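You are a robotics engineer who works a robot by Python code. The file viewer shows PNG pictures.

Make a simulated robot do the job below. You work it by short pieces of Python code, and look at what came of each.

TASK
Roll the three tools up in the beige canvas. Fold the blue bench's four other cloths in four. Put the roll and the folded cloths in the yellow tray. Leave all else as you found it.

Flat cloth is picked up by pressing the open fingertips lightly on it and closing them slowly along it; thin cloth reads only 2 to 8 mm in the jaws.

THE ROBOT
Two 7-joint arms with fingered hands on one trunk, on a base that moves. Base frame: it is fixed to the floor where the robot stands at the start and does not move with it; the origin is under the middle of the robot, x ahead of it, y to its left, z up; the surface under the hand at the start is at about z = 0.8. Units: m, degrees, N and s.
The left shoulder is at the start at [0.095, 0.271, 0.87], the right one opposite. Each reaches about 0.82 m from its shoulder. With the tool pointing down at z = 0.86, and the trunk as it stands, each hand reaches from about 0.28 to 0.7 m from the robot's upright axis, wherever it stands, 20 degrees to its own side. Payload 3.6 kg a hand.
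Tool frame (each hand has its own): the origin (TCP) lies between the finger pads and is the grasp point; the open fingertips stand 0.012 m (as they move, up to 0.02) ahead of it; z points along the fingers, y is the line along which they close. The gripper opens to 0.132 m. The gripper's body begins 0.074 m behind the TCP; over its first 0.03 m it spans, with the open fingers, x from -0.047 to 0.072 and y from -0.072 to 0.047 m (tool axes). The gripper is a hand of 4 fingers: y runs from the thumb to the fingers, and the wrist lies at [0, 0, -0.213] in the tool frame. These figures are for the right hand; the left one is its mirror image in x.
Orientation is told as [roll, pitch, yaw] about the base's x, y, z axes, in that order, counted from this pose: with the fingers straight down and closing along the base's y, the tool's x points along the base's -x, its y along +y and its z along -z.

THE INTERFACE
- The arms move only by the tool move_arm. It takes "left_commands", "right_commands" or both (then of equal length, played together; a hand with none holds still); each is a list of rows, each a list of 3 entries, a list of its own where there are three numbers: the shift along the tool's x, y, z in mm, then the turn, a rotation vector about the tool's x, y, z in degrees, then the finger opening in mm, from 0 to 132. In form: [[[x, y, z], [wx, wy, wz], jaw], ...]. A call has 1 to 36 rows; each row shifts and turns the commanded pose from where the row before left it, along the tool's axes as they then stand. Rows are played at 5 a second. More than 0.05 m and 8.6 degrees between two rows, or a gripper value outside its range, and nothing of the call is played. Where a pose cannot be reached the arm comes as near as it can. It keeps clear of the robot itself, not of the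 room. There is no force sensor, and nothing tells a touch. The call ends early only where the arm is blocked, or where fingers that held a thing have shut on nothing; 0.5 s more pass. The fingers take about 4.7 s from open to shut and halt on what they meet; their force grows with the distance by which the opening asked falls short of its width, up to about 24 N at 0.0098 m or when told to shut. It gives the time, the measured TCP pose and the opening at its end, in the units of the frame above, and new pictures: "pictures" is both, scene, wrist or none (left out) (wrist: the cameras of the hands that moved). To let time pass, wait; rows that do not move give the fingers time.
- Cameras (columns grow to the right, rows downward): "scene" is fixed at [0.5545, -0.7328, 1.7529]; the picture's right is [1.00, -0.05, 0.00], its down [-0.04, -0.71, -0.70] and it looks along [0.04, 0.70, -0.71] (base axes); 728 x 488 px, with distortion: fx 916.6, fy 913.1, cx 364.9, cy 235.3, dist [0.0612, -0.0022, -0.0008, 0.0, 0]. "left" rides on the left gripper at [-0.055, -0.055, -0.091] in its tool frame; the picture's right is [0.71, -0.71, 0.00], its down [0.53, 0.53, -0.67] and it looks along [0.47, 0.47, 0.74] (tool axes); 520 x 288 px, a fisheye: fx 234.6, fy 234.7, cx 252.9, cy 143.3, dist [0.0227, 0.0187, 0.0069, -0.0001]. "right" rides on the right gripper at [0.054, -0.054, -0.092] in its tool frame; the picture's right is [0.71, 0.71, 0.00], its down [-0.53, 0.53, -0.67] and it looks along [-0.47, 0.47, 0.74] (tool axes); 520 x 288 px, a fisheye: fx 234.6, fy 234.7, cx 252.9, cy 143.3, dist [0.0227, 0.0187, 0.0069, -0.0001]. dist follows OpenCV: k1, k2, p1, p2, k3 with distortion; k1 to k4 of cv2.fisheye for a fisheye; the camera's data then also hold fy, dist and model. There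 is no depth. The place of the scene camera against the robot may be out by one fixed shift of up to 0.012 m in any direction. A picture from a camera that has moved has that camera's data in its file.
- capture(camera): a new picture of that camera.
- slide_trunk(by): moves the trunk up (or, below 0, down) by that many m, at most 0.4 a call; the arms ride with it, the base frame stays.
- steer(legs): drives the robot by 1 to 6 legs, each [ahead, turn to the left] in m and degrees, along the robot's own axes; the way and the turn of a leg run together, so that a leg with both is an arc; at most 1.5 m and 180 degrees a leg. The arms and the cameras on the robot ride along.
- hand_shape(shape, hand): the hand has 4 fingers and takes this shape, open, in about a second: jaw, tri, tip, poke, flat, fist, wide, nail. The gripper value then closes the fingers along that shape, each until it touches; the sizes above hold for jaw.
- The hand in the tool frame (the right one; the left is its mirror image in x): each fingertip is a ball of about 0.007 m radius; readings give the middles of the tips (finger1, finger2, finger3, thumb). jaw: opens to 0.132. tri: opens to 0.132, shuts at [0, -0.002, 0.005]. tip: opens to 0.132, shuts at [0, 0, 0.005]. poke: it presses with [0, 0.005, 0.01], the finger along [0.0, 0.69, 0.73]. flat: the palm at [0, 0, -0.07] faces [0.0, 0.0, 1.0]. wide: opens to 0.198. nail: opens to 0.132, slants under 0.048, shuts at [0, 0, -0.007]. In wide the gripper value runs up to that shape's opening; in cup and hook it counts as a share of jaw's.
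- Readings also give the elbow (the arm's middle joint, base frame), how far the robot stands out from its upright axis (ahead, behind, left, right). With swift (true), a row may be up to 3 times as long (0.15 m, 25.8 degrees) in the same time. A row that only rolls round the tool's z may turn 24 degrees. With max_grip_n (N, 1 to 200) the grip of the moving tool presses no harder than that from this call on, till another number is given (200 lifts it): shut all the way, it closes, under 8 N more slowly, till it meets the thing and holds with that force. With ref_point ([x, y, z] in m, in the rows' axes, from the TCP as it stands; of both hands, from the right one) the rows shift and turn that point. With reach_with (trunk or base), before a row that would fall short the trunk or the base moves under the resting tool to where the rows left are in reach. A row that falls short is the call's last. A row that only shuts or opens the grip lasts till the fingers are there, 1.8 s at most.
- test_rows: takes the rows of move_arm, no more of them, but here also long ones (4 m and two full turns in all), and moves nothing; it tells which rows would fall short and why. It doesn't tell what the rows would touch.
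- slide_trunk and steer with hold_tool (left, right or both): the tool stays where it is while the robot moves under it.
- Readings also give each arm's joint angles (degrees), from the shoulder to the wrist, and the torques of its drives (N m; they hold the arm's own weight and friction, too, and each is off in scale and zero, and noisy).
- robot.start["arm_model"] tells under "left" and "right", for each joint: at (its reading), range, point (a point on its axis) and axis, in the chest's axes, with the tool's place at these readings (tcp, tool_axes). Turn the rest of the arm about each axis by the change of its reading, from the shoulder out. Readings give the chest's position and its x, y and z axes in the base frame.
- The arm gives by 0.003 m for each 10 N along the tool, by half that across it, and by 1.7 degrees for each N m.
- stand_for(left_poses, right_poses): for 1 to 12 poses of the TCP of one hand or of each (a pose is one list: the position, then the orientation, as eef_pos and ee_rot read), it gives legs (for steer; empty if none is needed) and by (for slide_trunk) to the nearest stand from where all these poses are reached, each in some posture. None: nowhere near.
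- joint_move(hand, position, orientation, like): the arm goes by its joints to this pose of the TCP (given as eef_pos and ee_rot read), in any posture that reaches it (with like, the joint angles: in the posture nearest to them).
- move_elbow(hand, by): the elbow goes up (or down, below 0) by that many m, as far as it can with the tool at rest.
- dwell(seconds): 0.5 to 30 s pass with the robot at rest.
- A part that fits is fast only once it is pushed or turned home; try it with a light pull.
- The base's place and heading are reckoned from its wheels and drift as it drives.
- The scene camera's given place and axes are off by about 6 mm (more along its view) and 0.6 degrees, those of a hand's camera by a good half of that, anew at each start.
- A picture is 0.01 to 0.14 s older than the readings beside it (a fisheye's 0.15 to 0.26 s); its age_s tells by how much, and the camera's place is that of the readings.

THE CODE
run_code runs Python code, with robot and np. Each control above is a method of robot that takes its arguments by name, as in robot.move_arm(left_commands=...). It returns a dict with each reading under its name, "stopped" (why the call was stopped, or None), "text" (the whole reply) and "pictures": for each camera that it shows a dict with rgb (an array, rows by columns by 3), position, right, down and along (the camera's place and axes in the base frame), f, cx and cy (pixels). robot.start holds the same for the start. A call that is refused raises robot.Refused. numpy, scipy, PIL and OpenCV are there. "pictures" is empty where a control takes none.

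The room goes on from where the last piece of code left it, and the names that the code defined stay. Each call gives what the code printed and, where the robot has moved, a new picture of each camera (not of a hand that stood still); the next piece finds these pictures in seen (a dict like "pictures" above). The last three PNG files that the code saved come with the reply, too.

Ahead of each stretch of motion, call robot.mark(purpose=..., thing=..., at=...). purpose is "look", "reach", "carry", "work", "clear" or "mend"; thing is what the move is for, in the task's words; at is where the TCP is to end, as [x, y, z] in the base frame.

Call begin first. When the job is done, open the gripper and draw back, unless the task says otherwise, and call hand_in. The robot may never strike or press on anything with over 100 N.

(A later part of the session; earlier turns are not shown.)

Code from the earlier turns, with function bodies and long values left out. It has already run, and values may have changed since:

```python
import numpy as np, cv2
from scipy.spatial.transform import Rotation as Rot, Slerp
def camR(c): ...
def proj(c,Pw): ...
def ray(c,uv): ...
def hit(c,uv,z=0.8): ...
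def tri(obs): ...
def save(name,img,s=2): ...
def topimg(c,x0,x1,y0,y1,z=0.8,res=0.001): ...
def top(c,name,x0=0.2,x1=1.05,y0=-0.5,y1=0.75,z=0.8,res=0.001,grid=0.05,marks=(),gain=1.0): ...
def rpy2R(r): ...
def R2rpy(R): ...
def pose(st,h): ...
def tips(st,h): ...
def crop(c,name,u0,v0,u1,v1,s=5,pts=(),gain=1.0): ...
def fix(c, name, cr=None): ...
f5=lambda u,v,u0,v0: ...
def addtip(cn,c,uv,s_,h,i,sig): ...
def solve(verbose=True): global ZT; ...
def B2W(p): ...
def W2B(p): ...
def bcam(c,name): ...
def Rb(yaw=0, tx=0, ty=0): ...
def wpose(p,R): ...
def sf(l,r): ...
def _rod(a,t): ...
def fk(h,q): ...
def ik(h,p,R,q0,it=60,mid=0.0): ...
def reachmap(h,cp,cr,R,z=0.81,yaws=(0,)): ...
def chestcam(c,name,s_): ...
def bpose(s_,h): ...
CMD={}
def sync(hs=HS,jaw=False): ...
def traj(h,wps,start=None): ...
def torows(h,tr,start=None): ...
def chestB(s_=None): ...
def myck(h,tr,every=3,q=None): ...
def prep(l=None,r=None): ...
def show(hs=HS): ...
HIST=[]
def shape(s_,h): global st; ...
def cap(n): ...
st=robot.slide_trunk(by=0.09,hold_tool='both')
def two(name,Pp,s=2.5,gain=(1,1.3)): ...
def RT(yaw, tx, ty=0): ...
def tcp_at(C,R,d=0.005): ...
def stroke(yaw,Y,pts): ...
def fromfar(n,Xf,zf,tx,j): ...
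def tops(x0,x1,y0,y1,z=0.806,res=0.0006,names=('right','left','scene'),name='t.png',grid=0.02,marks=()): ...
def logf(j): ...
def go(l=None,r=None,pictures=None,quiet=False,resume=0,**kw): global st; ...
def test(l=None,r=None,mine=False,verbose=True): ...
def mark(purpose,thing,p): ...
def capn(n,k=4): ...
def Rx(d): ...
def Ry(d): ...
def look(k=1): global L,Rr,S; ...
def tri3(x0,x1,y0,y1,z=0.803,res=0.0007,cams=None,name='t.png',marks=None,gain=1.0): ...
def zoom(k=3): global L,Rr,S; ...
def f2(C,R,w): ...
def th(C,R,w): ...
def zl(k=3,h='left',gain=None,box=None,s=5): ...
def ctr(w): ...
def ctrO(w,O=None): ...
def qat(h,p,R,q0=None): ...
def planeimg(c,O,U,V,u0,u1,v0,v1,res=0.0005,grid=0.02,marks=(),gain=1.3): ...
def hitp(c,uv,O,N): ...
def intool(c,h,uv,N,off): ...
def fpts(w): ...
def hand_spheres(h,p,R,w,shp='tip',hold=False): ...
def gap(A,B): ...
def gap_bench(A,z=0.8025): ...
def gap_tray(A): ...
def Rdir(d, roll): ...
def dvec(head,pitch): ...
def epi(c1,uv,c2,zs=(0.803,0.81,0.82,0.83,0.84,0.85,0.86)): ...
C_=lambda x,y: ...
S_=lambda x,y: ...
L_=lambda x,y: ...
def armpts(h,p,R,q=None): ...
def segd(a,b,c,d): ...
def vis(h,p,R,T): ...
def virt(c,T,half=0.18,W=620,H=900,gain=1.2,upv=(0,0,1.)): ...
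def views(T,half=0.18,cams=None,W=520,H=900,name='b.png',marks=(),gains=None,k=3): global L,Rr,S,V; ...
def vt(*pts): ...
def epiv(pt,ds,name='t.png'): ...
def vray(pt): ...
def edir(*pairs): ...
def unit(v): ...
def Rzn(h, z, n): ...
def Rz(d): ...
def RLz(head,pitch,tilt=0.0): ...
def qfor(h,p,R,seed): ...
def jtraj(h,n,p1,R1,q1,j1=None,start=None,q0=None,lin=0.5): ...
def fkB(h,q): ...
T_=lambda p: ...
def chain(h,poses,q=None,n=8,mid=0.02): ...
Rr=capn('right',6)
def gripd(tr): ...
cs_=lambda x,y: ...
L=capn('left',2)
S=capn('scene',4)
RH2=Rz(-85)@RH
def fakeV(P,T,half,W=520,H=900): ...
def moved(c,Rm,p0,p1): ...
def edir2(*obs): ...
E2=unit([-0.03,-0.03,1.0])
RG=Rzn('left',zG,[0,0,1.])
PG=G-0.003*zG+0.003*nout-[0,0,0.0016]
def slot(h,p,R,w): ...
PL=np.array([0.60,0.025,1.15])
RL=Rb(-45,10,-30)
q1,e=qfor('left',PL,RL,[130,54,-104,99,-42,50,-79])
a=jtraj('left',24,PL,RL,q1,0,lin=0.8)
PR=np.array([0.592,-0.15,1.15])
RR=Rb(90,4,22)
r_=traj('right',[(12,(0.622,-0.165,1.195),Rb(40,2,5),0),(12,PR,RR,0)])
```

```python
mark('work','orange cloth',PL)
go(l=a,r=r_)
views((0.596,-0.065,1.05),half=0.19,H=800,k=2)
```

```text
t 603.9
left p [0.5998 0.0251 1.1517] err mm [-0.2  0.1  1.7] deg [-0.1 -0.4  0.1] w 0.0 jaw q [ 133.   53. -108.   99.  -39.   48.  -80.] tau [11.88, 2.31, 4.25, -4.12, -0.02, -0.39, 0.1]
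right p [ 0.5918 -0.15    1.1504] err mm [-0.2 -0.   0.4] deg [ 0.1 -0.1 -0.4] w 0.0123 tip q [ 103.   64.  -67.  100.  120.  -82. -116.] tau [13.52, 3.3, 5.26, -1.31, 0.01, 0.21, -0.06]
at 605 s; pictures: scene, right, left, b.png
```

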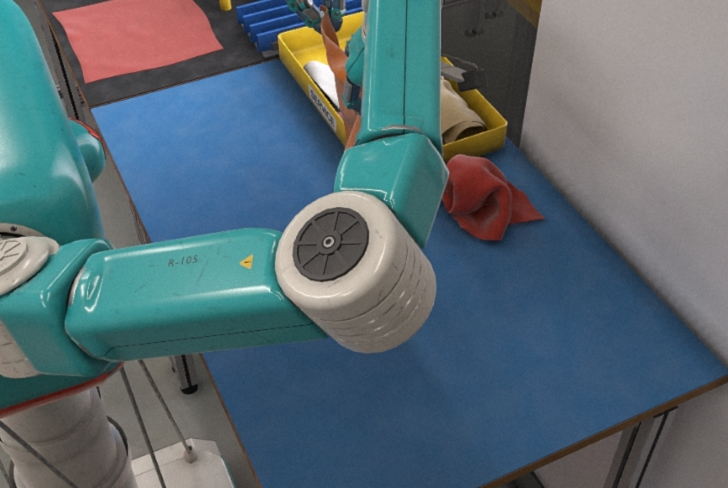

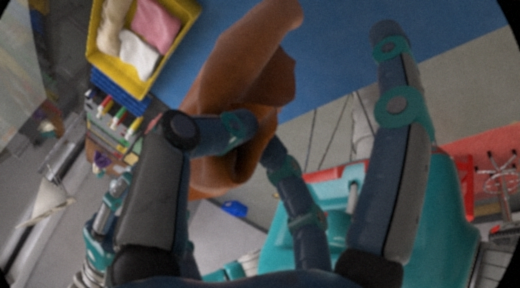

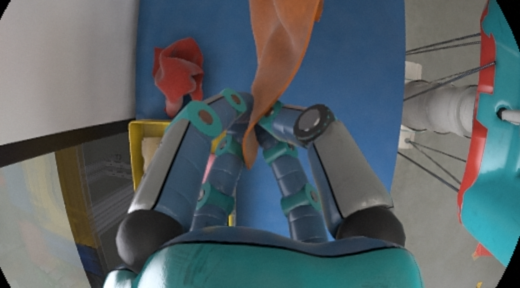

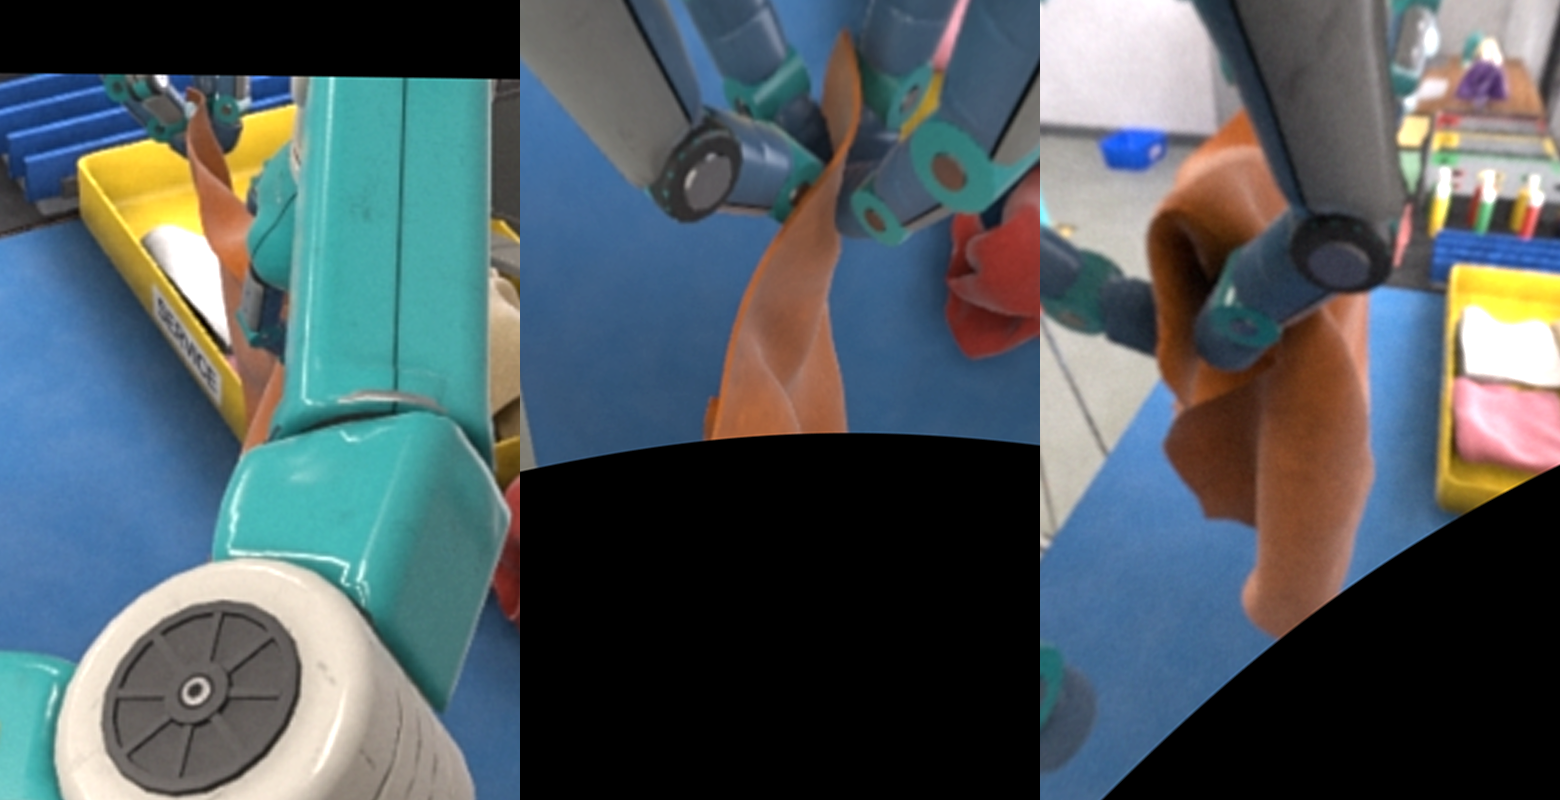

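```python
w=[(5,(0.592,-0.125,1.085),Rb(88,4,36),0),(4,(0.591,-0.125,1.06),Rb(87,4,44),24),(4,(0.587,-0.16,1.035),Rb(85,3,54),44),(6,(0.578,-0.19,0.99),Rdir(dvec(82,18),0),36)]
t_=test(r=w,mine=True)
tr_=traj('right',w)
for i,(p,R,j) in enumerate(tr_):
    A=hand_spheres('left',PL,RL,0,'jaw'); Bq=hand_spheres('right',p,R,max(j,12),'tip',False)
    print(i,np.round(p,3),round(j),'d %.3f'%np.linalg.norm(PL-p),'bench %.3f other %.3f'%(gap_bench(Bq),gap(A,Bq)))
```

```text
right rows 19 max step 17.1 mm 3.4 deg
r 0 [ 0.592 -0.146  1.14 ] [ 100.   64.  -65.  101.  119.  -80. -116.] elbow [ 0.43 -0.47  1.25] 
r 3 [ 0.592 -0.127  1.096] [  88.   64.  -60.  106.  115.  -70. -115.] elbow [ 0.43 -0.48  1.21] 
r 6 [ 0.592 -0.125  1.071] [  78.   64.  -54.  109.  113.  -65. -116.] elbow [ 0.42 -0.5   1.17] 
r 9 [ 0.59  -0.129  1.054] [  68.   64.  -47.  111.  112.  -62. -119.] elbow [ 0.41 -0.51  1.13] 
r 12 [ 0.587 -0.16   1.035] [  53.   64.  -35.  111.  116.  -62. -127.] elbow [ 0.38 -0.53  1.08] 
r 15 [ 0.582 -0.178  1.01 ] [  36.   59.  -22.  112.  114.  -61. -134.] elbow [ 0.34 -0.54  1.01] 
r 18 [ 0.578 -0.19   0.99 ] [  24.   49.  -10.  111.  111.  -64. -140.] elbow [ 0.31 -0.51  0.95] 
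every row is in reach
right fingertips at the last pose, as now bent (base frame): [[0.613, 0.021, 0.917], [0.603, 0.04, 0.99], [0.601, 0.067, 1.061], [0.615, 0.045, 0.989]]
0 [ 0.592 -0.146  1.14 ] 0 d 0.171 bench 0.299 other 0.067
1 [ 0.592 -0.139  1.126] 0 d 0.166 bench 0.281 other 0.063
2 [ 0.592 -0.133  1.111] 0 d 0.163 bench 0.261 other 0.060
3 [ 0.592 -0.127  1.096] 0 d 0.162 bench 0.241 other 0.057
4 [ 0.592 -0.125  1.085] 0 d 0.164 bench 0.226 other 0.058
5 [ 0.592 -0.125  1.078] 6 d 0.167 bench 0.216 other 0.061
6 [ 0.592 -0.125  1.071] 12 d 0.170 bench 0.207 other 0.063
7 [ 0.591 -0.125  1.066] 18 d 0.172 bench 0.199 other 0.066
8 [ 0.591 -0.125  1.06 ] 24 d 0.175 bench 0.190 other 0.069
9 [ 0.59  -0.129  1.054] 29 d 0.182 bench 0.181 other 0.077
10 [ 0.589 -0.139  1.048] 34 d 0.194 bench 0.172 other 0.091
11 [ 0.588 -0.151  1.042] 39 d 0.207 bench 0.163 other 0.107
12 [ 0.587 -0.16   1.035] 44 d 0.218 bench 0.153 other 0.120
13 [ 0.586 -0.166  1.027] 43 d 0.228 bench 0.142 other 0.132
14 [ 0.584 -0.173  1.019] 41 d 0.238 bench 0.130 other 0.145
15 [ 0.582 -0.178  1.01 ] 40 d 0.248 bench 0.118 other 0.157
16 [ 0.58  -0.183  1.001] 39 d 0.257 bench 0.107 other 0.168
17 [ 0.579 -0.187  0.994] 37 d 0.264 bench 0.098 other 0.178
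18 [ 0.578 -0.19   0.99 ] 36 d 0.269 bench 0.092 other 0.186
at 605 s; pictures: scene
```

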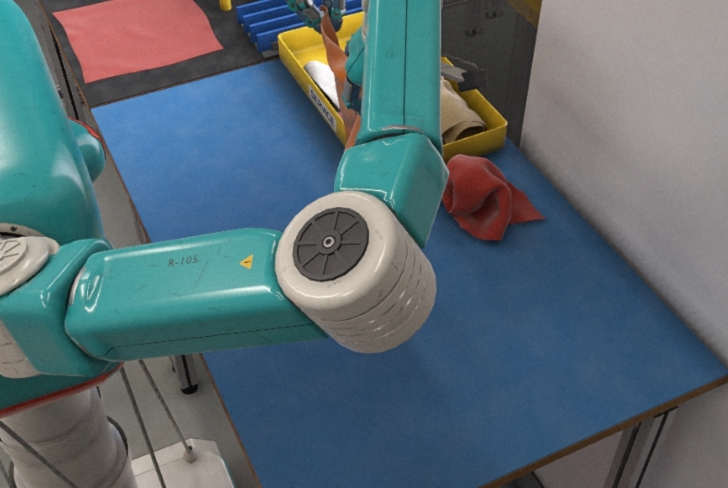

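```python
w=[(5,(0.592,-0.125,1.085),Rb(88,4,36),0),(4,(0.591,-0.125,1.06),Rb(87,4,44),24),(4,(0.588,-0.15,1.035),Rb(85,3,54),44),(5,(0.582,-0.16,0.99),Rdir(dvec(82,18),0),38)]
assert 'every row is in reach' in test(r=w)
mark('reach','orange cloth',w[-1][1])
go(r=w)
views((0.60,-0.02,0.99),half=0.19,H=850,k=2)
```

```text
right rows 18 max step 17.1 mm 4.0 deg
every row is in reach
right fingertips at the last pose, as now bent (base frame): [[0.605, 0.051, 0.917], [0.595, 0.069, 0.99], [0.593, 0.096, 1.061], [0.607, 0.074, 0.989]]
t 608.7
right p [ 0.5826 -0.1597  0.9905] err mm [0.6 0.3 0.5] deg [-0.  -0.1 -0.1] w 0.0376 tip q [  42.   70.  -45.  113.  137.  -37. -155.] tau [11.14, 8.51, 5.64, 2.21, 0.22, 0.32, -0.08]
at 612 s; pictures: scene, right, b.png
```

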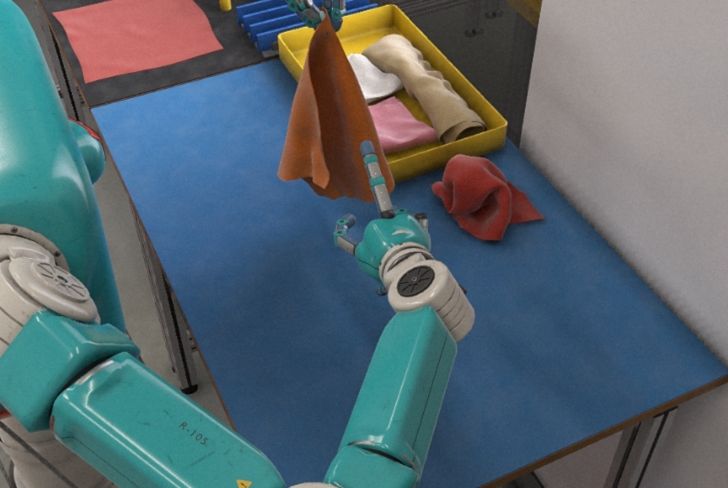

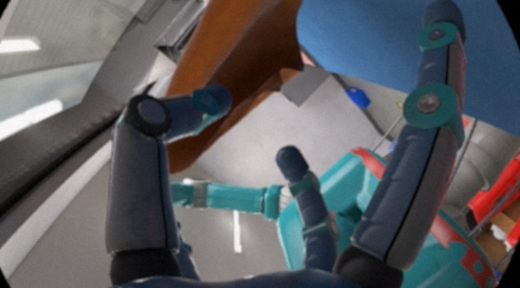

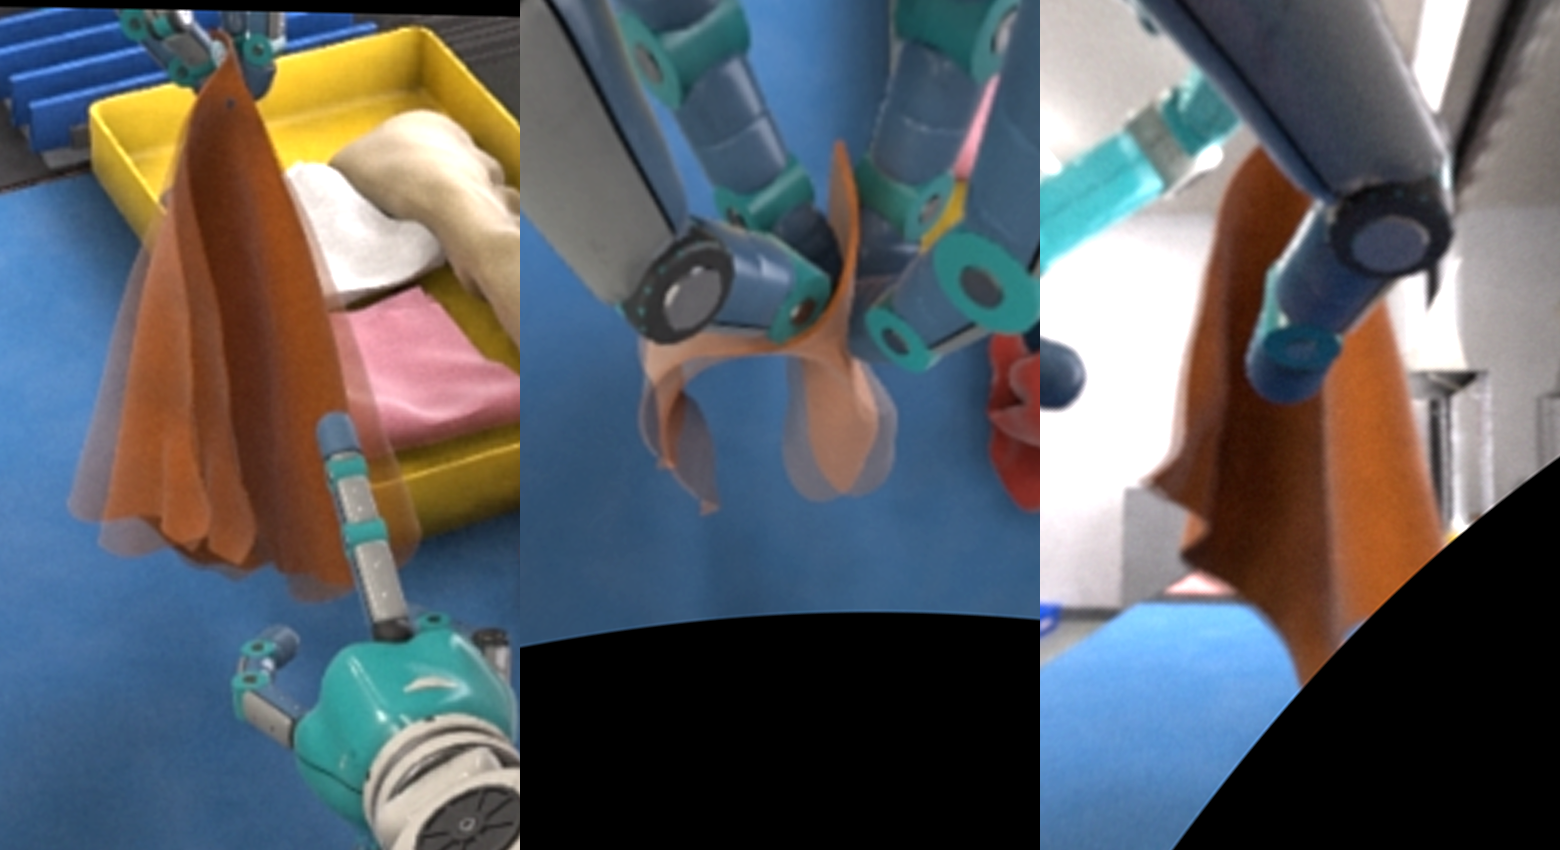

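```python
st=robot.dwell(seconds=3)
views((0.59,-0.02,0.97),half=0.15,H=850,k=2)
```

```text
at 618 s; pictures: scene, b.png
```

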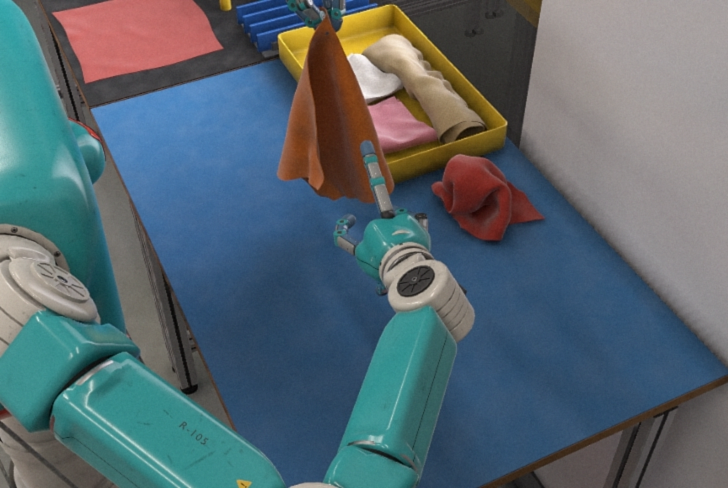

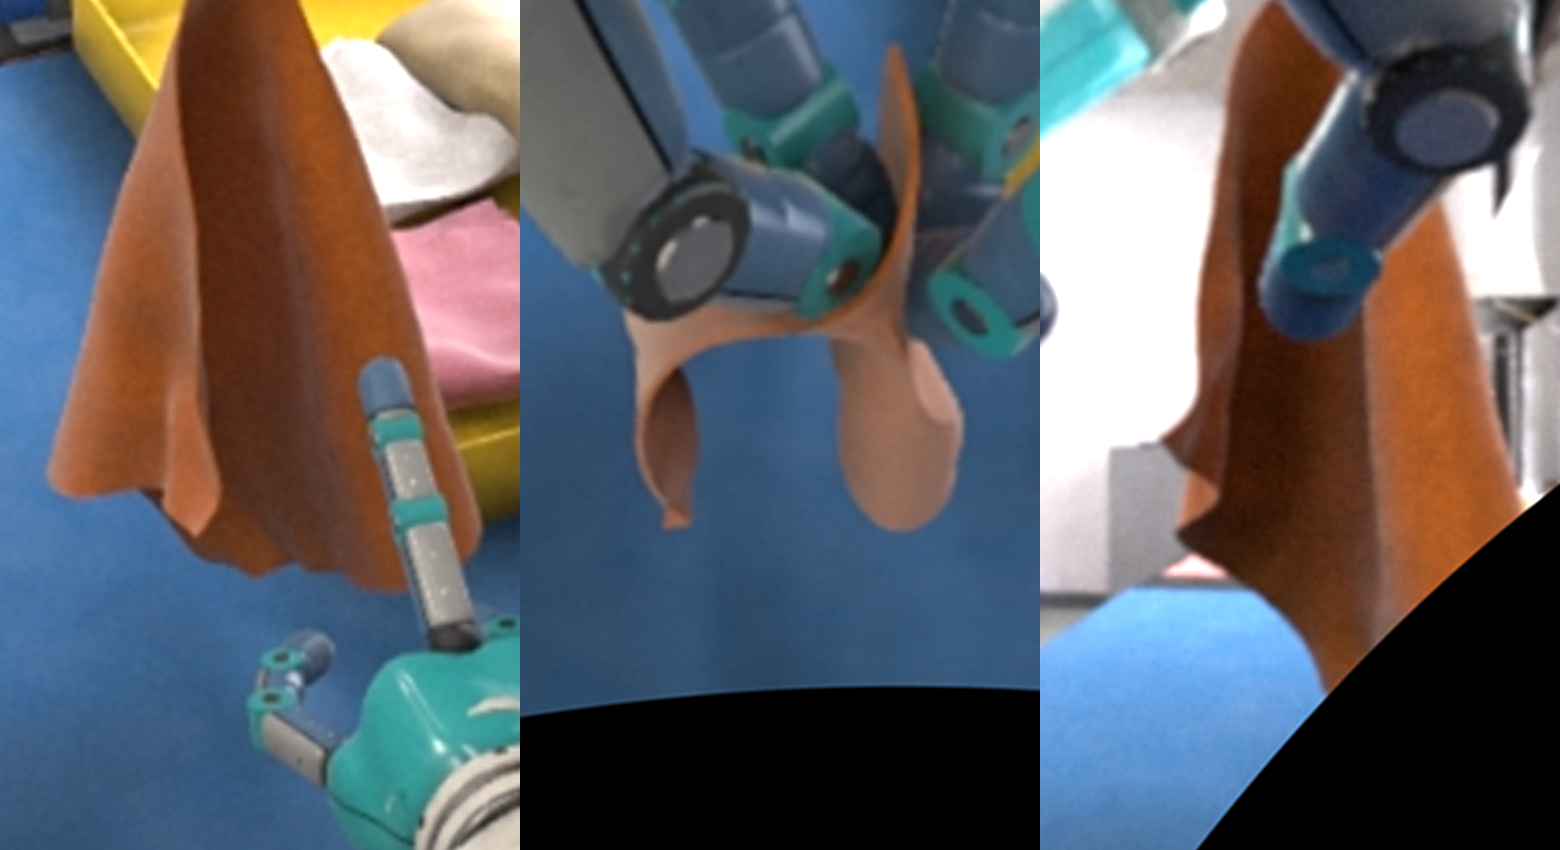

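```python
print(vt((197,537),(665,528),(1162,440)))
print(vt((197,537),(1162,440)), vt((665,528),(1162,440)), vt((692,527),(1162,440)))
Cc=vt((197,537),(665,528),(1162,440))[0]
views(tuple(Cc+[0,0,0.012]),half=0.05,H=700,k=4)
```

```text
(array([ 0.5503, -0.0584,  0.9642]), array([0.0014, 0.002 , 0.0021]))
(array([ 0.5514, -0.0593,  0.9643]), array([0.0014, 0.0014])) (array([ 0.5502, -0.0571,  0.9654]), array([0.0017, 0.0017])) (array([ 0.5554, -0.0586,  0.9647]), array([0.0029, 0.0029]))
at 618 s; pictures: b.png
```

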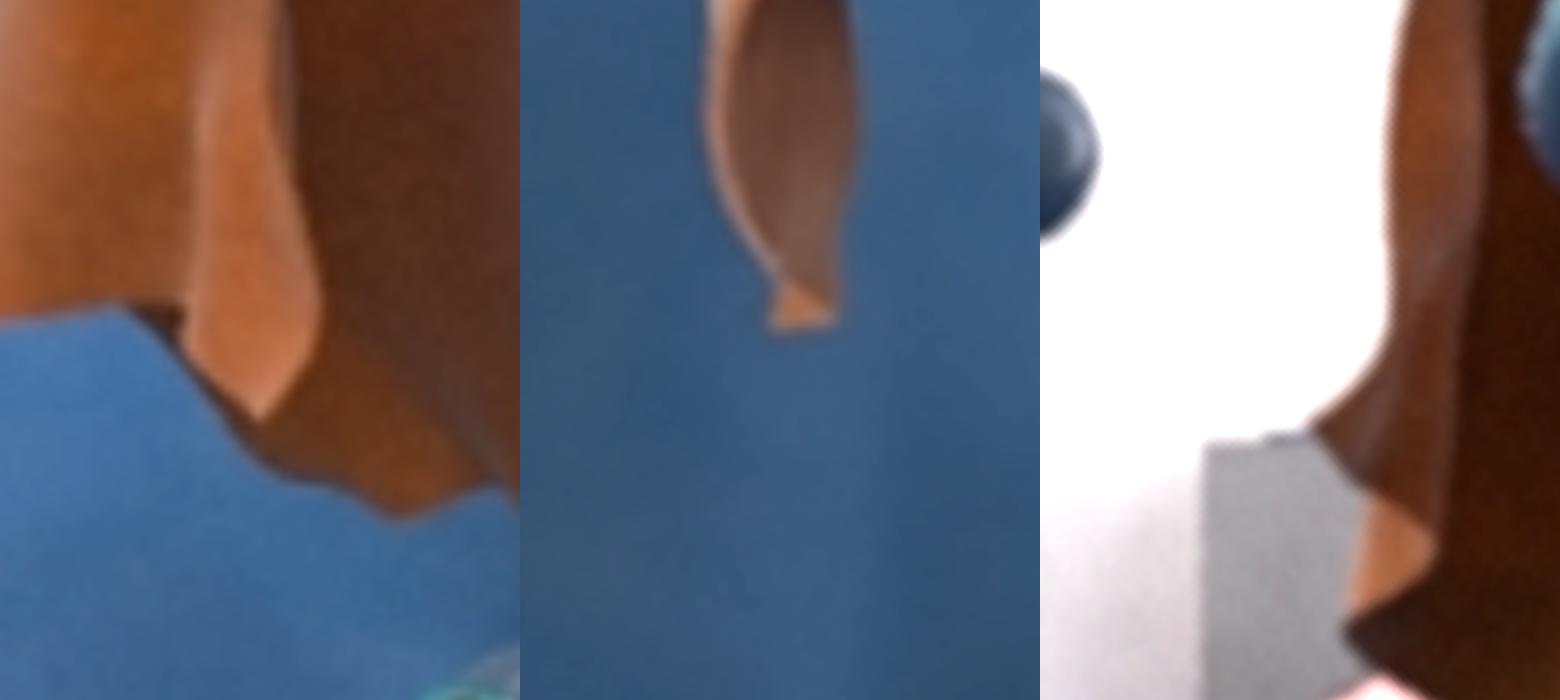

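```python
def dens(P,n=60):
    P=np.array(P,float); s=np.concatenate([[0],np.cumsum(np.linalg.norm(np.diff(P,axis=0),axis=1))]); t=np.linspace(0,s[-1],n)
    return np.c_[np.interp(t,s,P[:,0]),np.interp(t,s,P[:,1])]
def curve(A,Bp):
    Bd=dens(Bp,120); out=[]
    for a_ in A:
        best=min(((vt(tuple(a_),tuple(b_))) for b_ in Bd),key=lambda x:x[1].sum())
        out.append(best[0]); print(a_,best)
    return np.array(out)
print(vt((260,420),(772,330),(1310,430)))
print('vertical edge S-R'); ev=curve([(300,370),(320,310),(305,220),(275,100),(280,0)],[(1310,430),(1360,385),(1388,335),(1390,150),(1408,0)])
print('vertical edge R-L'); ev2=curve([(1360,385),(1388,335),(1389,240),(1390,150),(1408,0)],[(772,330),(835,322),(780,275),(740,200),(725,120),(740,40),(760,0)])
print('bottom edge R-S'); eb=curve([(1365,490),(1435,545),(1345,630)],[(260,420),(185,345),(185,305),(120,303),(0,322)])
print(Rr['position'],L['position'],S['position'])
```

```text
(array([ 0.5498, -0.0583,  0.9642]), array([0.0011, 0.002 , 0.002 ]))
vertical edge S-R
(300, 370) (array([ 0.5569, -0.0573,  0.9695]), array([0.0001, 0.0001]))
(320, 310) (array([ 0.5612, -0.054 ,  0.9768]), array([0., 0.]))
(305, 220) (array([ 0.5608, -0.0489,  0.9899]), array([0., 0.]))
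(275, 100) (array([ 0.559 , -0.0413,  1.0067]), array([0.0001, 0.0001]))
(280, 0) (array([ 0.5605, -0.0397,  1.0234]), array([0., 0.]))
vertical edge R-L
(1360, 385) (array([ 0.5455, -0.0124,  0.9719]), array([0.0001, 0.0001]))
(1388, 335) (array([ 0.5488, -0.0085,  0.9808]), array([0.0007, 0.0007]))
(1389, 240) (array([ 0.5497, -0.0085,  0.9972]), array([0.0001, 0.0001]))
(1390, 150) (array([ 0.5503, -0.0099,  1.0127]), array([0., 0.]))
(1408, 0) (array([ 0.5623, -0.0427,  1.0296]), array([0., 0.]))
bottom edge R-S
(1365, 490) (array([ 0.5506, -0.0266,  0.9547]), array([0., 0.]))
(1435, 545) (array([ 0.5573, -0.0103,  0.9441]), array([0.001, 0.001]))
(1345, 630) (array([0.5352, 0.0139, 0.9264]), array([0.0005, 0.0005]))
[ 0.6211 -0.267   0.9676] [0.5822 0.0084 1.2676] [ 0.2388 -0.8737  1.7488]
at 618 s; pictures: none, as the robot has not moved
```

```python
print(vt((860,130),(1435,545)), vt((838,260),(1365,490)), vt((780,285),(1365,490)))
views((0.59,-0.02,0.97),half=0.15,H=850,cams=(S,L,Rr),gains=(1.2,1.2,1.5),name='/tmp/x.png')
ev=curve([(198,300),(192,200),(180,130),(180,50)],[(1200,380),(1200,280),(1212,200),(1226,130),(1235,50),(1260,10)])
GR=np.array([0.558,-0.041,0.975]); RGR=Rdir(dvec(88,4),0)
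w=[(5,GR-0.055*RGR[:,2]+[0.001,0,0],Rdir(dvec(87,6),0),35),(4,GR,RGR,32)]
t_=test(r=w,mine=True)
Bq=hand_spheres('right',GR,RGR,32,'tip',False); print(gap_bench(Bq),gap(hand_spheres('left',PL,RL,0,'jaw'),Bq))
```

```text
(array([ 0.5611, -0.0299,  0.9466]), array([0.0018, 0.0018])) (array([ 0.557 , -0.0489,  0.9559]), array([0.0001, 0.0001])) (array([ 0.5529, -0.0513,  0.9567]), array([0.0049, 0.0049]))
(198, 300) (array([ 0.5617, -0.0348,  1.0452]), array([0.0001, 0.0001]))
(192, 200) (array([ 0.5644, -0.0233,  1.0779]), array([0., 0.]))
(180, 130) (array([ 0.5642, -0.0137,  1.0998]), array([0.0001, 0.0001]))
(180, 50) (array([ 0.5687, -0.0027,  1.1231]), array([0.0002, 0.0002]))
right rows 9 max step 16.3 mm 3.0 deg
r 0 [ 0.578 -0.151  0.988] [  36.   63.  -36.  113.  129.  -42. -151.] elbow [ 0.34 -0.55  1.02] 
r 3 [ 0.559 -0.11   0.981] [  25.   43.  -22.  112.  114.  -52. -146.] elbow [ 0.32 -0.49  0.93] 
r 6 [ 0.557 -0.065  0.976] [  24.   30.  -20.  110.  104.  -57. -144.] elbow [ 0.33 -0.43  0.89] 
r 8 [ 0.558 -0.041  0.975] [  25.   24.  -20.  109.  100.  -59. -143.] elbow [ 0.33 -0.4   0.87] 
every row is in reach
right fingertips at the last pose, as now bent (base frame): [[0.539, 0.156, 0.88], [0.507, 0.167, 0.975], [0.533, 0.171, 1.069], [0.556, 0.185, 0.975]]
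0.07036165943875394 0.09262584707702755
at 618 s; pictures: scene, x.png
```

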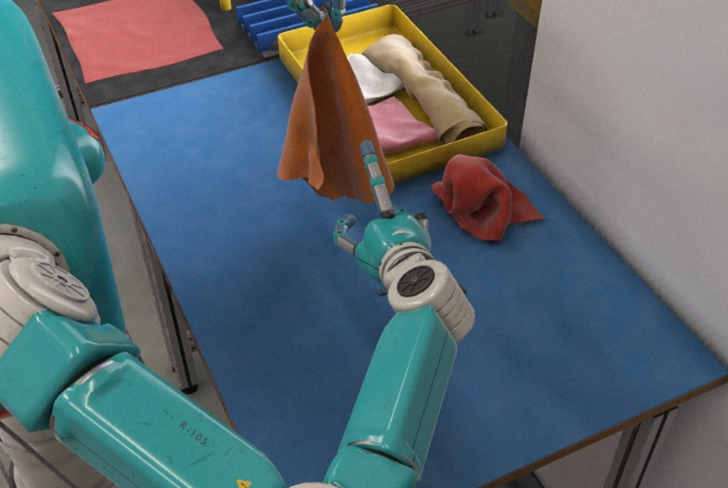

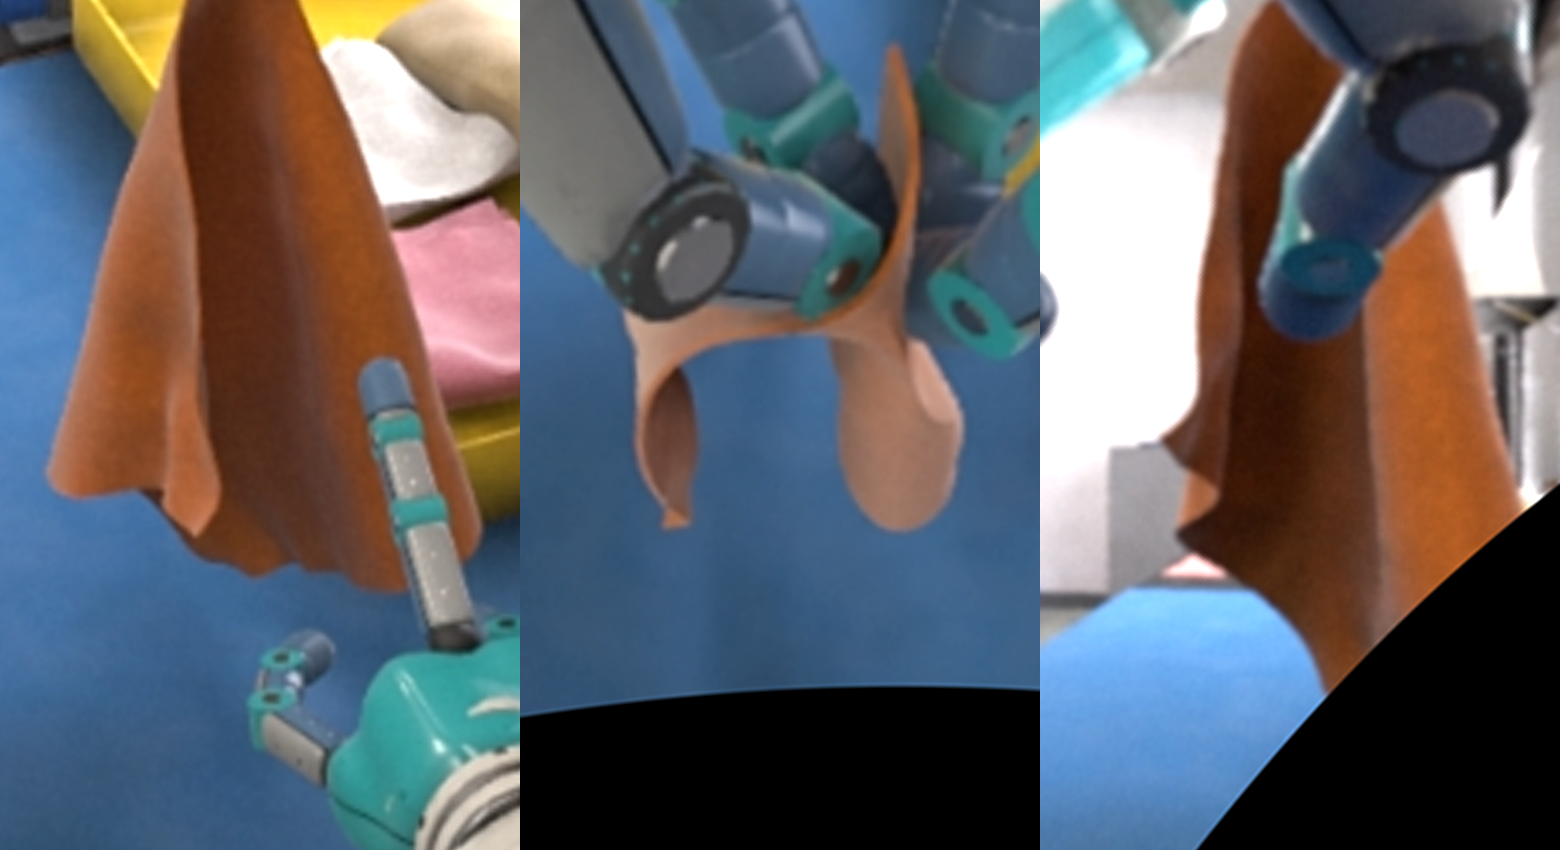

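```python
print([k for k in st.keys()])
print(np.round(W2B(st['right_elbow']),3) if 'right_elbow' in st else None)
for o in HIST[-60:]:
    p,R=bpose(o,'right')
    if R[1,2]>0.8: print(o['t'],np.round(p,3),np.round(R[:,2],2),np.round(W2B(o['right_elbow']),3),np.round(o['right_joint angles']))
for roll in (10,-10):
    R_=Rdir(dvec(86,10),roll); print(roll,'upper idle tip',np.round(GR+R_@[-0.096,0,-0.009],3),'held',np.round(GR+R_@[-0.076,0,0.004],3))
```

```text
['stopped', 'text', 't', 'left_eef_pos', 'left_ee_rot', 'left_gripper_width', 'left_shape', 'left_fingertips', 'left_joint angles', 'left_joint torques', 'left_elbow', 'right_eef_pos', 'right_ee_rot', 'right_gripper_width', 'right_shape', 'right_fingertips', 'right_joint angles', 'right_joint torques', 'right_elbow', 'trunk travel left (down, up)', 'robot x, y, heading', 'stands out', 'chest position', 'chest axes', 'pictures']
[ 0.341 -0.557  1.066]
477.0 [ 0.624 -0.156  0.991] [ 0.16  0.9  -0.41] [ 0.378 -0.542  1.111] [  59.   70.  -61.  106.  140.  -36. -154.]
481.4 [ 0.594 -0.098  0.975] [ 0.27  0.95 -0.12] [ 0.352 -0.525  1.002] [  37.   58.  -46.  115.  127.  -21. -153.]
484.4 [ 0.589 -0.06   0.986] [ 0.2   0.98 -0.05] [ 0.365 -0.493  0.971] [  37.   49.  -43.  112.  124.  -25. -153.]
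485.9 [ 0.589 -0.061  0.987] [ 0.2   0.98 -0.05] [ 0.365 -0.493  0.971] [  37.   49.  -43.  112.  124.  -25. -153.]
608.7 [ 0.583 -0.16   0.99 ] [ 0.13  0.94 -0.31] [ 0.341 -0.557  1.066] [  42.   70.  -45.  113.  137.  -37. -155.]
10 upper idle tip [ 0.575 -0.035  1.07 ] held [ 0.572 -0.025  1.048]
-10 upper idle tip [ 0.542 -0.032  1.07 ] held [ 0.546 -0.023  1.048]
at 618 s; pictures: none, as the robot has not moved
```

```python
GR=np.array([0.558,-0.041,0.975]); RGR=Rdir(dvec(87,6),5)
w=[(5,GR-0.055*RGR[:,2]+[0.001,0,0],Rdir(dvec(86,8),4),35),(4,GR,RGR,32)]
assert 'every row is in reach' in test(r=w)
mark('reach','orange cloth',GR)
go(r=w); print(np.round(W2B(st['right_elbow']),3))
views(tuple(GR),half=0.06,H=700,k=2,marks=[GR])
```

```text
right rows 9 max step 16.3 mm 2.5 deg
every row is in reach
right fingertips at the last pose, as now bent (base frame): [[0.532, 0.151, 0.881], [0.507, 0.168, 0.977], [0.54, 0.177, 1.069], [0.557, 0.184, 0.972]]
t 620.4
right p [ 0.5585 -0.0406  0.9756] err mm [0.5 0.4 0.6] deg [-0.  -0.4 -0. ] w 0.0319 tip q [  40.   48.  -46.  112.  125.  -31. -149.] tau [11.44, 5.89, 5.34, 3.46, 0.14, 0.34, -0.08]
[ 0.377 -0.485  0.975]
at 620 s; pictures: scene, right, b.png
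```

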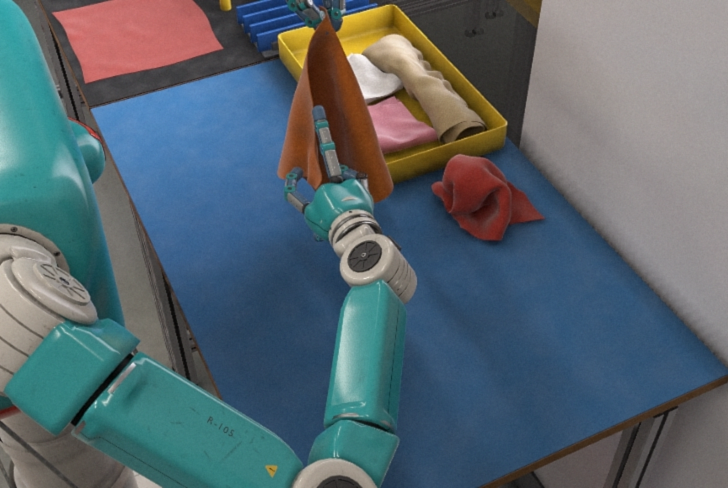

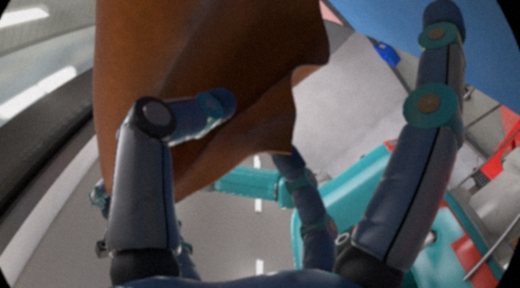

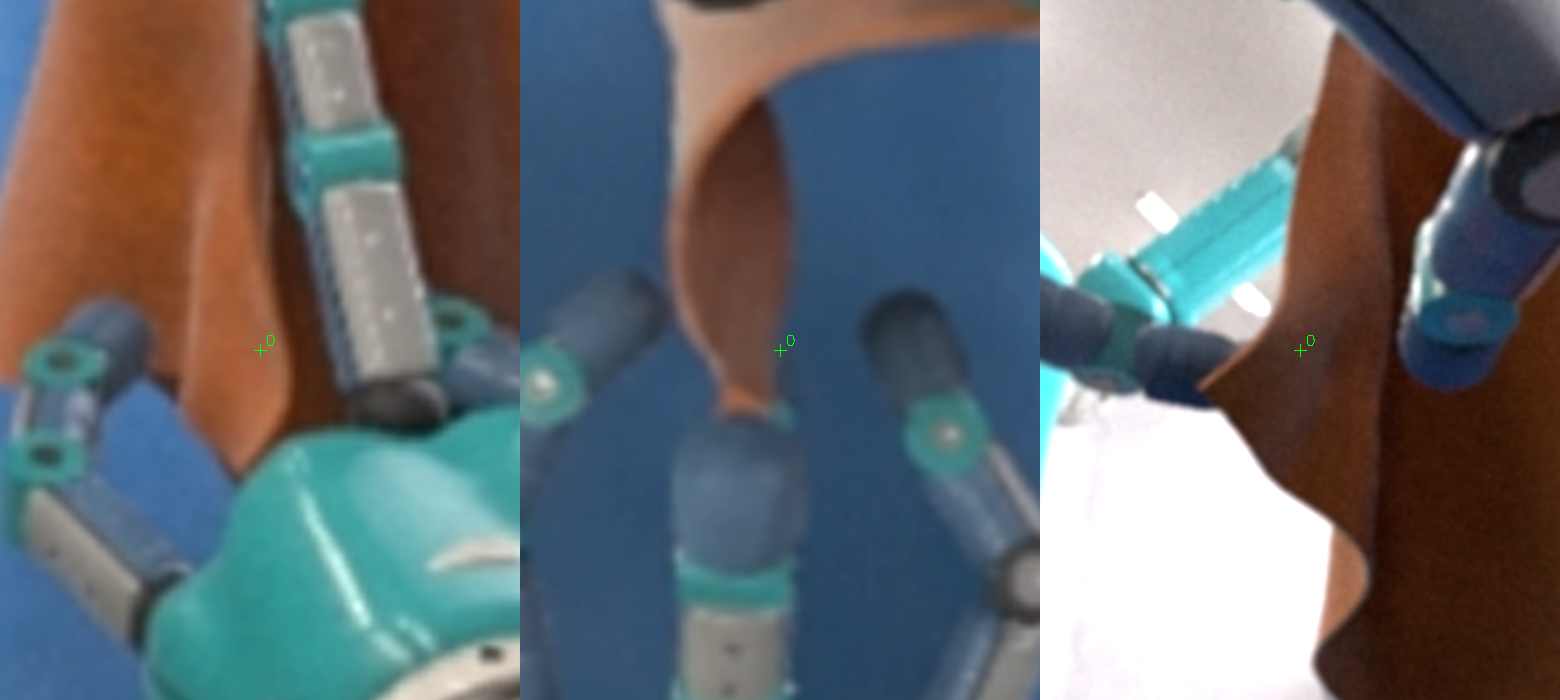

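```python
go(r=[(1,None,None,0)],max_grip_n=24)
views(tuple(GR),half=0.06,H=700,k=2,marks=[GR])
```

```text
t 622.7
right p [ 0.5586 -0.0416  0.9753] err mm [ 0.6 -0.6  0.3] deg [-0.2 -0.3 -0.2] w 0.0 tip q [  40.   48.  -46.  112.  125.  -31. -149.] tau [11.65, 4.4, 5.51, 3.45, 0.3, 0.2, -0.18]
at 624 s; pictures: scene, right, b.png
```

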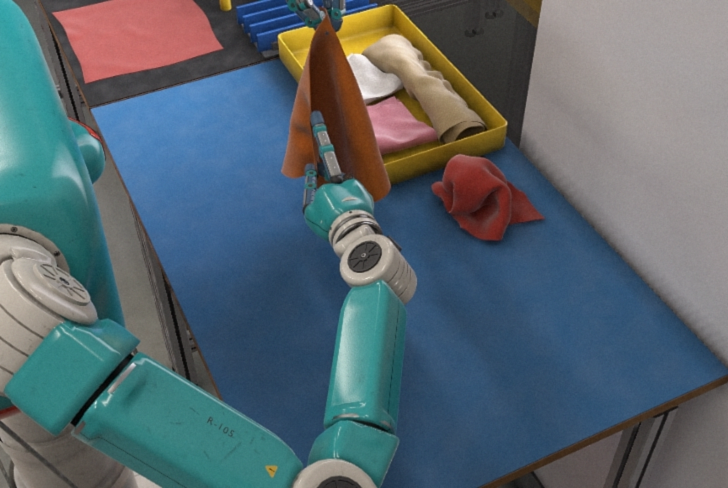

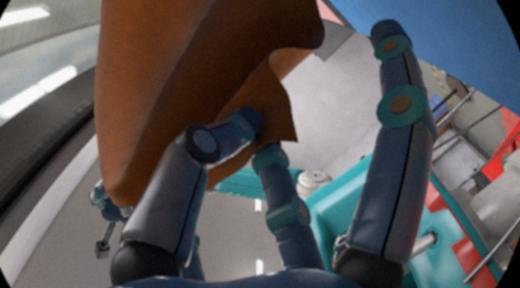

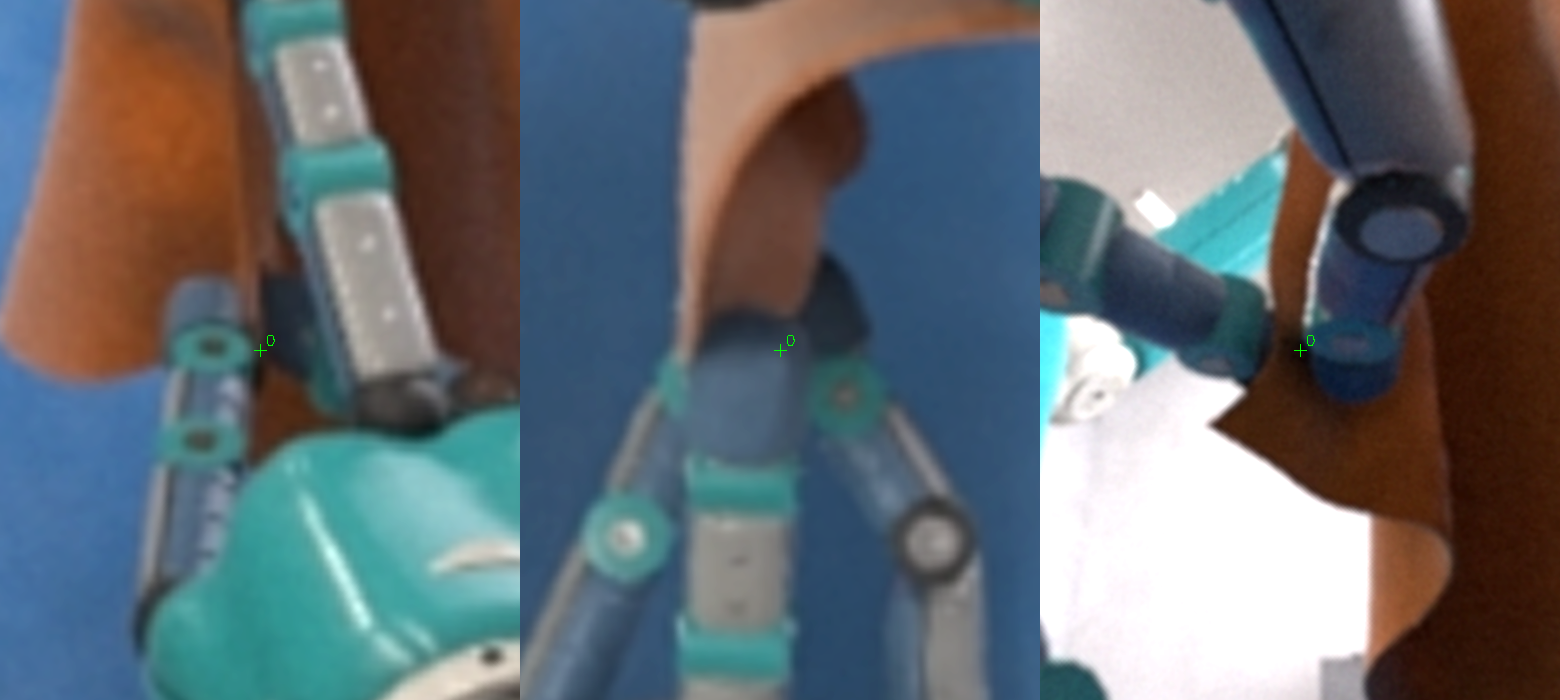

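```python
def ang(R):
    from scipy.optimize import least_squares
    best=None
    for y0 in (-135,-45,45,135):
        s=least_squares(lambda x:Rot.from_matrix(Rb(*x)@R.T).as_rotvec(),[y0,0,0],bounds=([-360,-89,-120],[360,89,120]))
        if best is None or s.cost<best.cost-1e-9: best=s
    return np.round(best.x)
for o in HIST:
    if 484<o['t']<575:
        pl,Rl=bpose(o,'left'); pr,Rr_=bpose(o,'right')
        print(o['t'],'L',np.round(pl,3),ang(Rl),round(o['left_gripper_width']*1000),'| R',np.round(pr,3),ang(Rr_),round(o['right_gripper_width']*1000))
```

```text
484.4 L [0.645 0.    1.177] [-274.   31.  -21.] 0 | R [ 0.589 -0.06   0.986] [-281.   17.   85.] 26
485.9 L [0.645 0.    1.177] [-274.   31.  -21.] 0 | R [ 0.589 -0.061  0.987] [-281.   17.   85.] 0
491.0 L [0.505 0.021 1.06 ] [-184.    2.  -22.] 0 | R [ 0.499 -0.185  1.061] [-268.    4.   22.] 0
496.8 L [0.669 0.012 0.907] [-170.   -8.  -22.] 0 | R [ 0.668 -0.194  0.906] [-270.   -8.   22.] 0
498.9 L [ 0.728 -0.003  0.917] [-170.   -2.  -22.] 0 | R [ 0.728 -0.21   0.917] [-270.   -4.   22.] 0
502.7 L [0.57  0.023 0.832] [-184.    8.  -14.] 0 | R [ 0.548 -0.186  0.834] [-254.   33.    9.] 0
503.7 L [0.57  0.021 0.833] [-184.    8.  -14.] 0 | R [ 0.545 -0.2    0.832] [-254.   33.    9.] 0
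508.1 L [0.552 0.088 0.893] [-192.    4.  -24.] 43 | R [ 0.544 -0.189  0.907] [-262.   20.    6.] 35
511.2 L [0.566 0.196 0.936] [-202.    4.  -50.] 43 | R [0.645 0.016 0.859] [-274.    0.    0.] 31
512.5 L [0.566 0.195 0.936] [-202.    4.  -50.] 43 | R [0.648 0.02  0.816] [-274.    0.    0.] 31
514.1 L [0.566 0.195 0.936] [-202.    4.  -50.] 43 | R [0.644 0.02  0.815] [-274.    0.    0.] 22
515.7 L [0.566 0.195 0.936] [-202.    4.  -50.] 43 | R [0.64  0.02  0.815] [-274.    0.    0.] 13
516.5 L [0.566 0.195 0.936] [-202.    4.  -50.] 43 | R [0.64  0.02  0.815] [-274.    0.    0.] 12
519.2 L [0.579 0.135 0.906] [-204.    2.  -54.] 43 | R [0.616 0.021 0.9  ] [-288.   -0.   40.] 11
521.8 L [0.582 0.03  0.856] [-202.    6.  -58.] 40 | R [0.616 0.021 0.9  ] [-288.   -0.   40.] 11
524.4 L [0.583 0.03  0.856] [-202.    6.  -58.] 0 | R [0.615 0.021 0.899] [-288.   -0.   40.] 11
524.9 L [0.583 0.03  0.856] [-202.    6.  -58.] 0 | R [0.615 0.021 0.899] [-288.   -0.   40.] 11
531.4 L [0.615 0.075 1.097] [-235.    6.   -8.] 0 | R [ 0.752 -0.386  0.936] [-272.   10.    0.] 38
537.5 L [0.765 0.385 1.102] [-315.   12.   -0.] 0 | R [ 0.752 -0.386  0.936] [-272.   10.    0.] 38
553.8 L [0.765 0.223 0.924] [45.  4.  6.] 0 | R [ 0.752 -0.386  0.936] [-272.   10.    0.] 38
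564.2 L [0.761 0.361 0.837] [-310.    5.  -33.] 0 | R [ 0.752 -0.386  0.936] [-272.   10.    0.] 38
568.5 L [0.741 0.371 0.937] [-312.   10.  -16.] 44 | R [ 0.752 -0.386  0.936] [-272.   10.    0.] 38
571.0 L [0.741 0.371 0.936] [-312.   10.  -16.] 44 | R [ 0.788 -0.389  0.819] [-272.    6.   -0.] 34
573.5 L [0.741 0.371 0.936] [-312.   10.  -16.] 44 | R [ 0.789 -0.389  0.817] [-272.    6.   -0.] 19
574.4 L [0.741 0.371 0.936] [-312.   10.  -16.] 44 | R [ 0.789 -0.389  0.817] [-272.    6.   -0.] 14
at 624 s; pictures: none, as the robot has not moved
```

```python
wl=[(8,(0.565,0.024,1.125),Rb(-45,7,-28),0),(10,(0.515,0.02,1.065),Rb(-45,4,-25),0)]
wr=[(8,(0.54,-0.145,1.035),Rb(88,4,55),0),(10,(0.512,-0.183,1.065),Rb(90,4,22),0)]
t_=test(l=wl,r=wr,mine=True)
tr_,n=prep(wl,wr)
for i in range(n):
    a_,b_=tr_['left'][i],tr_['right'][i]
    print(i,'d %.3f'%np.linalg.norm(a_[0]-b_[0]),'gap %.3f'%gap(hand_spheres('left',a_[0],a_[1],0,'jaw'),hand_spheres('right',b_[0],b_[1],0,'tip',True)))
```

```text
left rows 18 max step 9.5 mm 0.5 deg
l 0 [0.597 0.025 1.148] [ 131.   54. -104.   99.  -42.   50.  -78.] elbow [0.4  0.37 1.36] 
l 3 [0.585 0.025 1.14 ] [125.  55. -96. 102. -50.  53. -71.] elbow [0.41 0.38 1.34] 
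l 6 [0.57  0.024 1.129] [120.  55. -90. 105. -55.  56. -66.] elbow [0.42 0.39 1.33] 
l 9 [0.554 0.023 1.114] [117.  55. -86. 109. -59.  57. -61.] elbow [0.43 0.39 1.31] 
l 12 [0.537 0.022 1.093] [114.  55. -84. 113. -63.  57. -56.] elbow [0.43 0.39 1.3 ] 
l 15 [0.521 0.021 1.073] [111.  54. -83. 116. -67.  57. -52.] elbow [0.44 0.39 1.29] 
l 17 [0.515 0.02  1.065] [110.  54. -82. 118. -68.  57. -50.] elbow [0.44 0.39 1.28] 
right rows 18 max step 18.7 mm 4.0 deg
r 0 [ 0.557 -0.05   0.98 ] [  38.   48.  -42.  113.  118.  -35. -142.] elbow [ 0.37 -0.49  0.97] 
r 3 [ 0.55  -0.093  1.004] [  39.   54.  -33.  119.  109.  -48. -128.] elbow [ 0.37 -0.51  1.  ] 
r 6 [ 0.543 -0.137  1.029] [  42.   60.  -26.  122.  107.  -60. -121.] elbow [ 0.37 -0.53  1.03] 
r 9 [ 0.534 -0.156  1.043] [  49.   63.  -25.  123.  106.  -70. -115.] elbow [ 0.38 -0.53  1.07] 
r 12 [ 0.524 -0.17   1.054] [  57.   66.  -29.  125.  106.  -78. -109.] elbow [ 0.39 -0.53  1.1 ] 
r 15 [ 0.516 -0.179  1.062] [  68.   67.  -36.  125.  107.  -83. -105.] elbow [ 0.4  -0.53  1.14] 
r 17 [ 0.512 -0.183  1.065] [  74.   68.  -41.  125.  108.  -86. -104.] elbow [ 0.41 -0.52  1.17] 
every row is in reach
left fingertips at the last pose, as now bent (base frame): [[0.477, 0.207, 1.062], [0.474, 0.214, 1.057], [0.467, 0.211, 1.059], [0.469, 0.205, 1.061]]
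right fingertips at the last pose, as now bent (base frame): [[0.57, -0.04, 1.034], [0.539, 0.024, 1.057], [0.515, 0.092, 1.094], [0.549, 0.027, 1.059]]
0 d 0.188 gap 0.097
1 d 0.185 gap 0.095
2 d 0.183 gap 0.094
3 d 0.183 gap 0.095
4 d 0.185 gap 0.098
5 d 0.188 gap 0.102
6 d 0.191 gap 0.106
7 d 0.193 gap 0.108
8 d 0.194 gap 0.108
9 d 0.194 gap 0.108
10 d 0.195 gap 0.108
11 d 0.195 gap 0.109
12 d 0.196 gap 0.109
13 d 0.197 gap 0.108
14 d 0.198 gap 0.108
15 d 0.200 gap 0.108
16 d 0.202 gap 0.108
17 d 0.203 gap 0.108
at 624 s; pictures: scene
```

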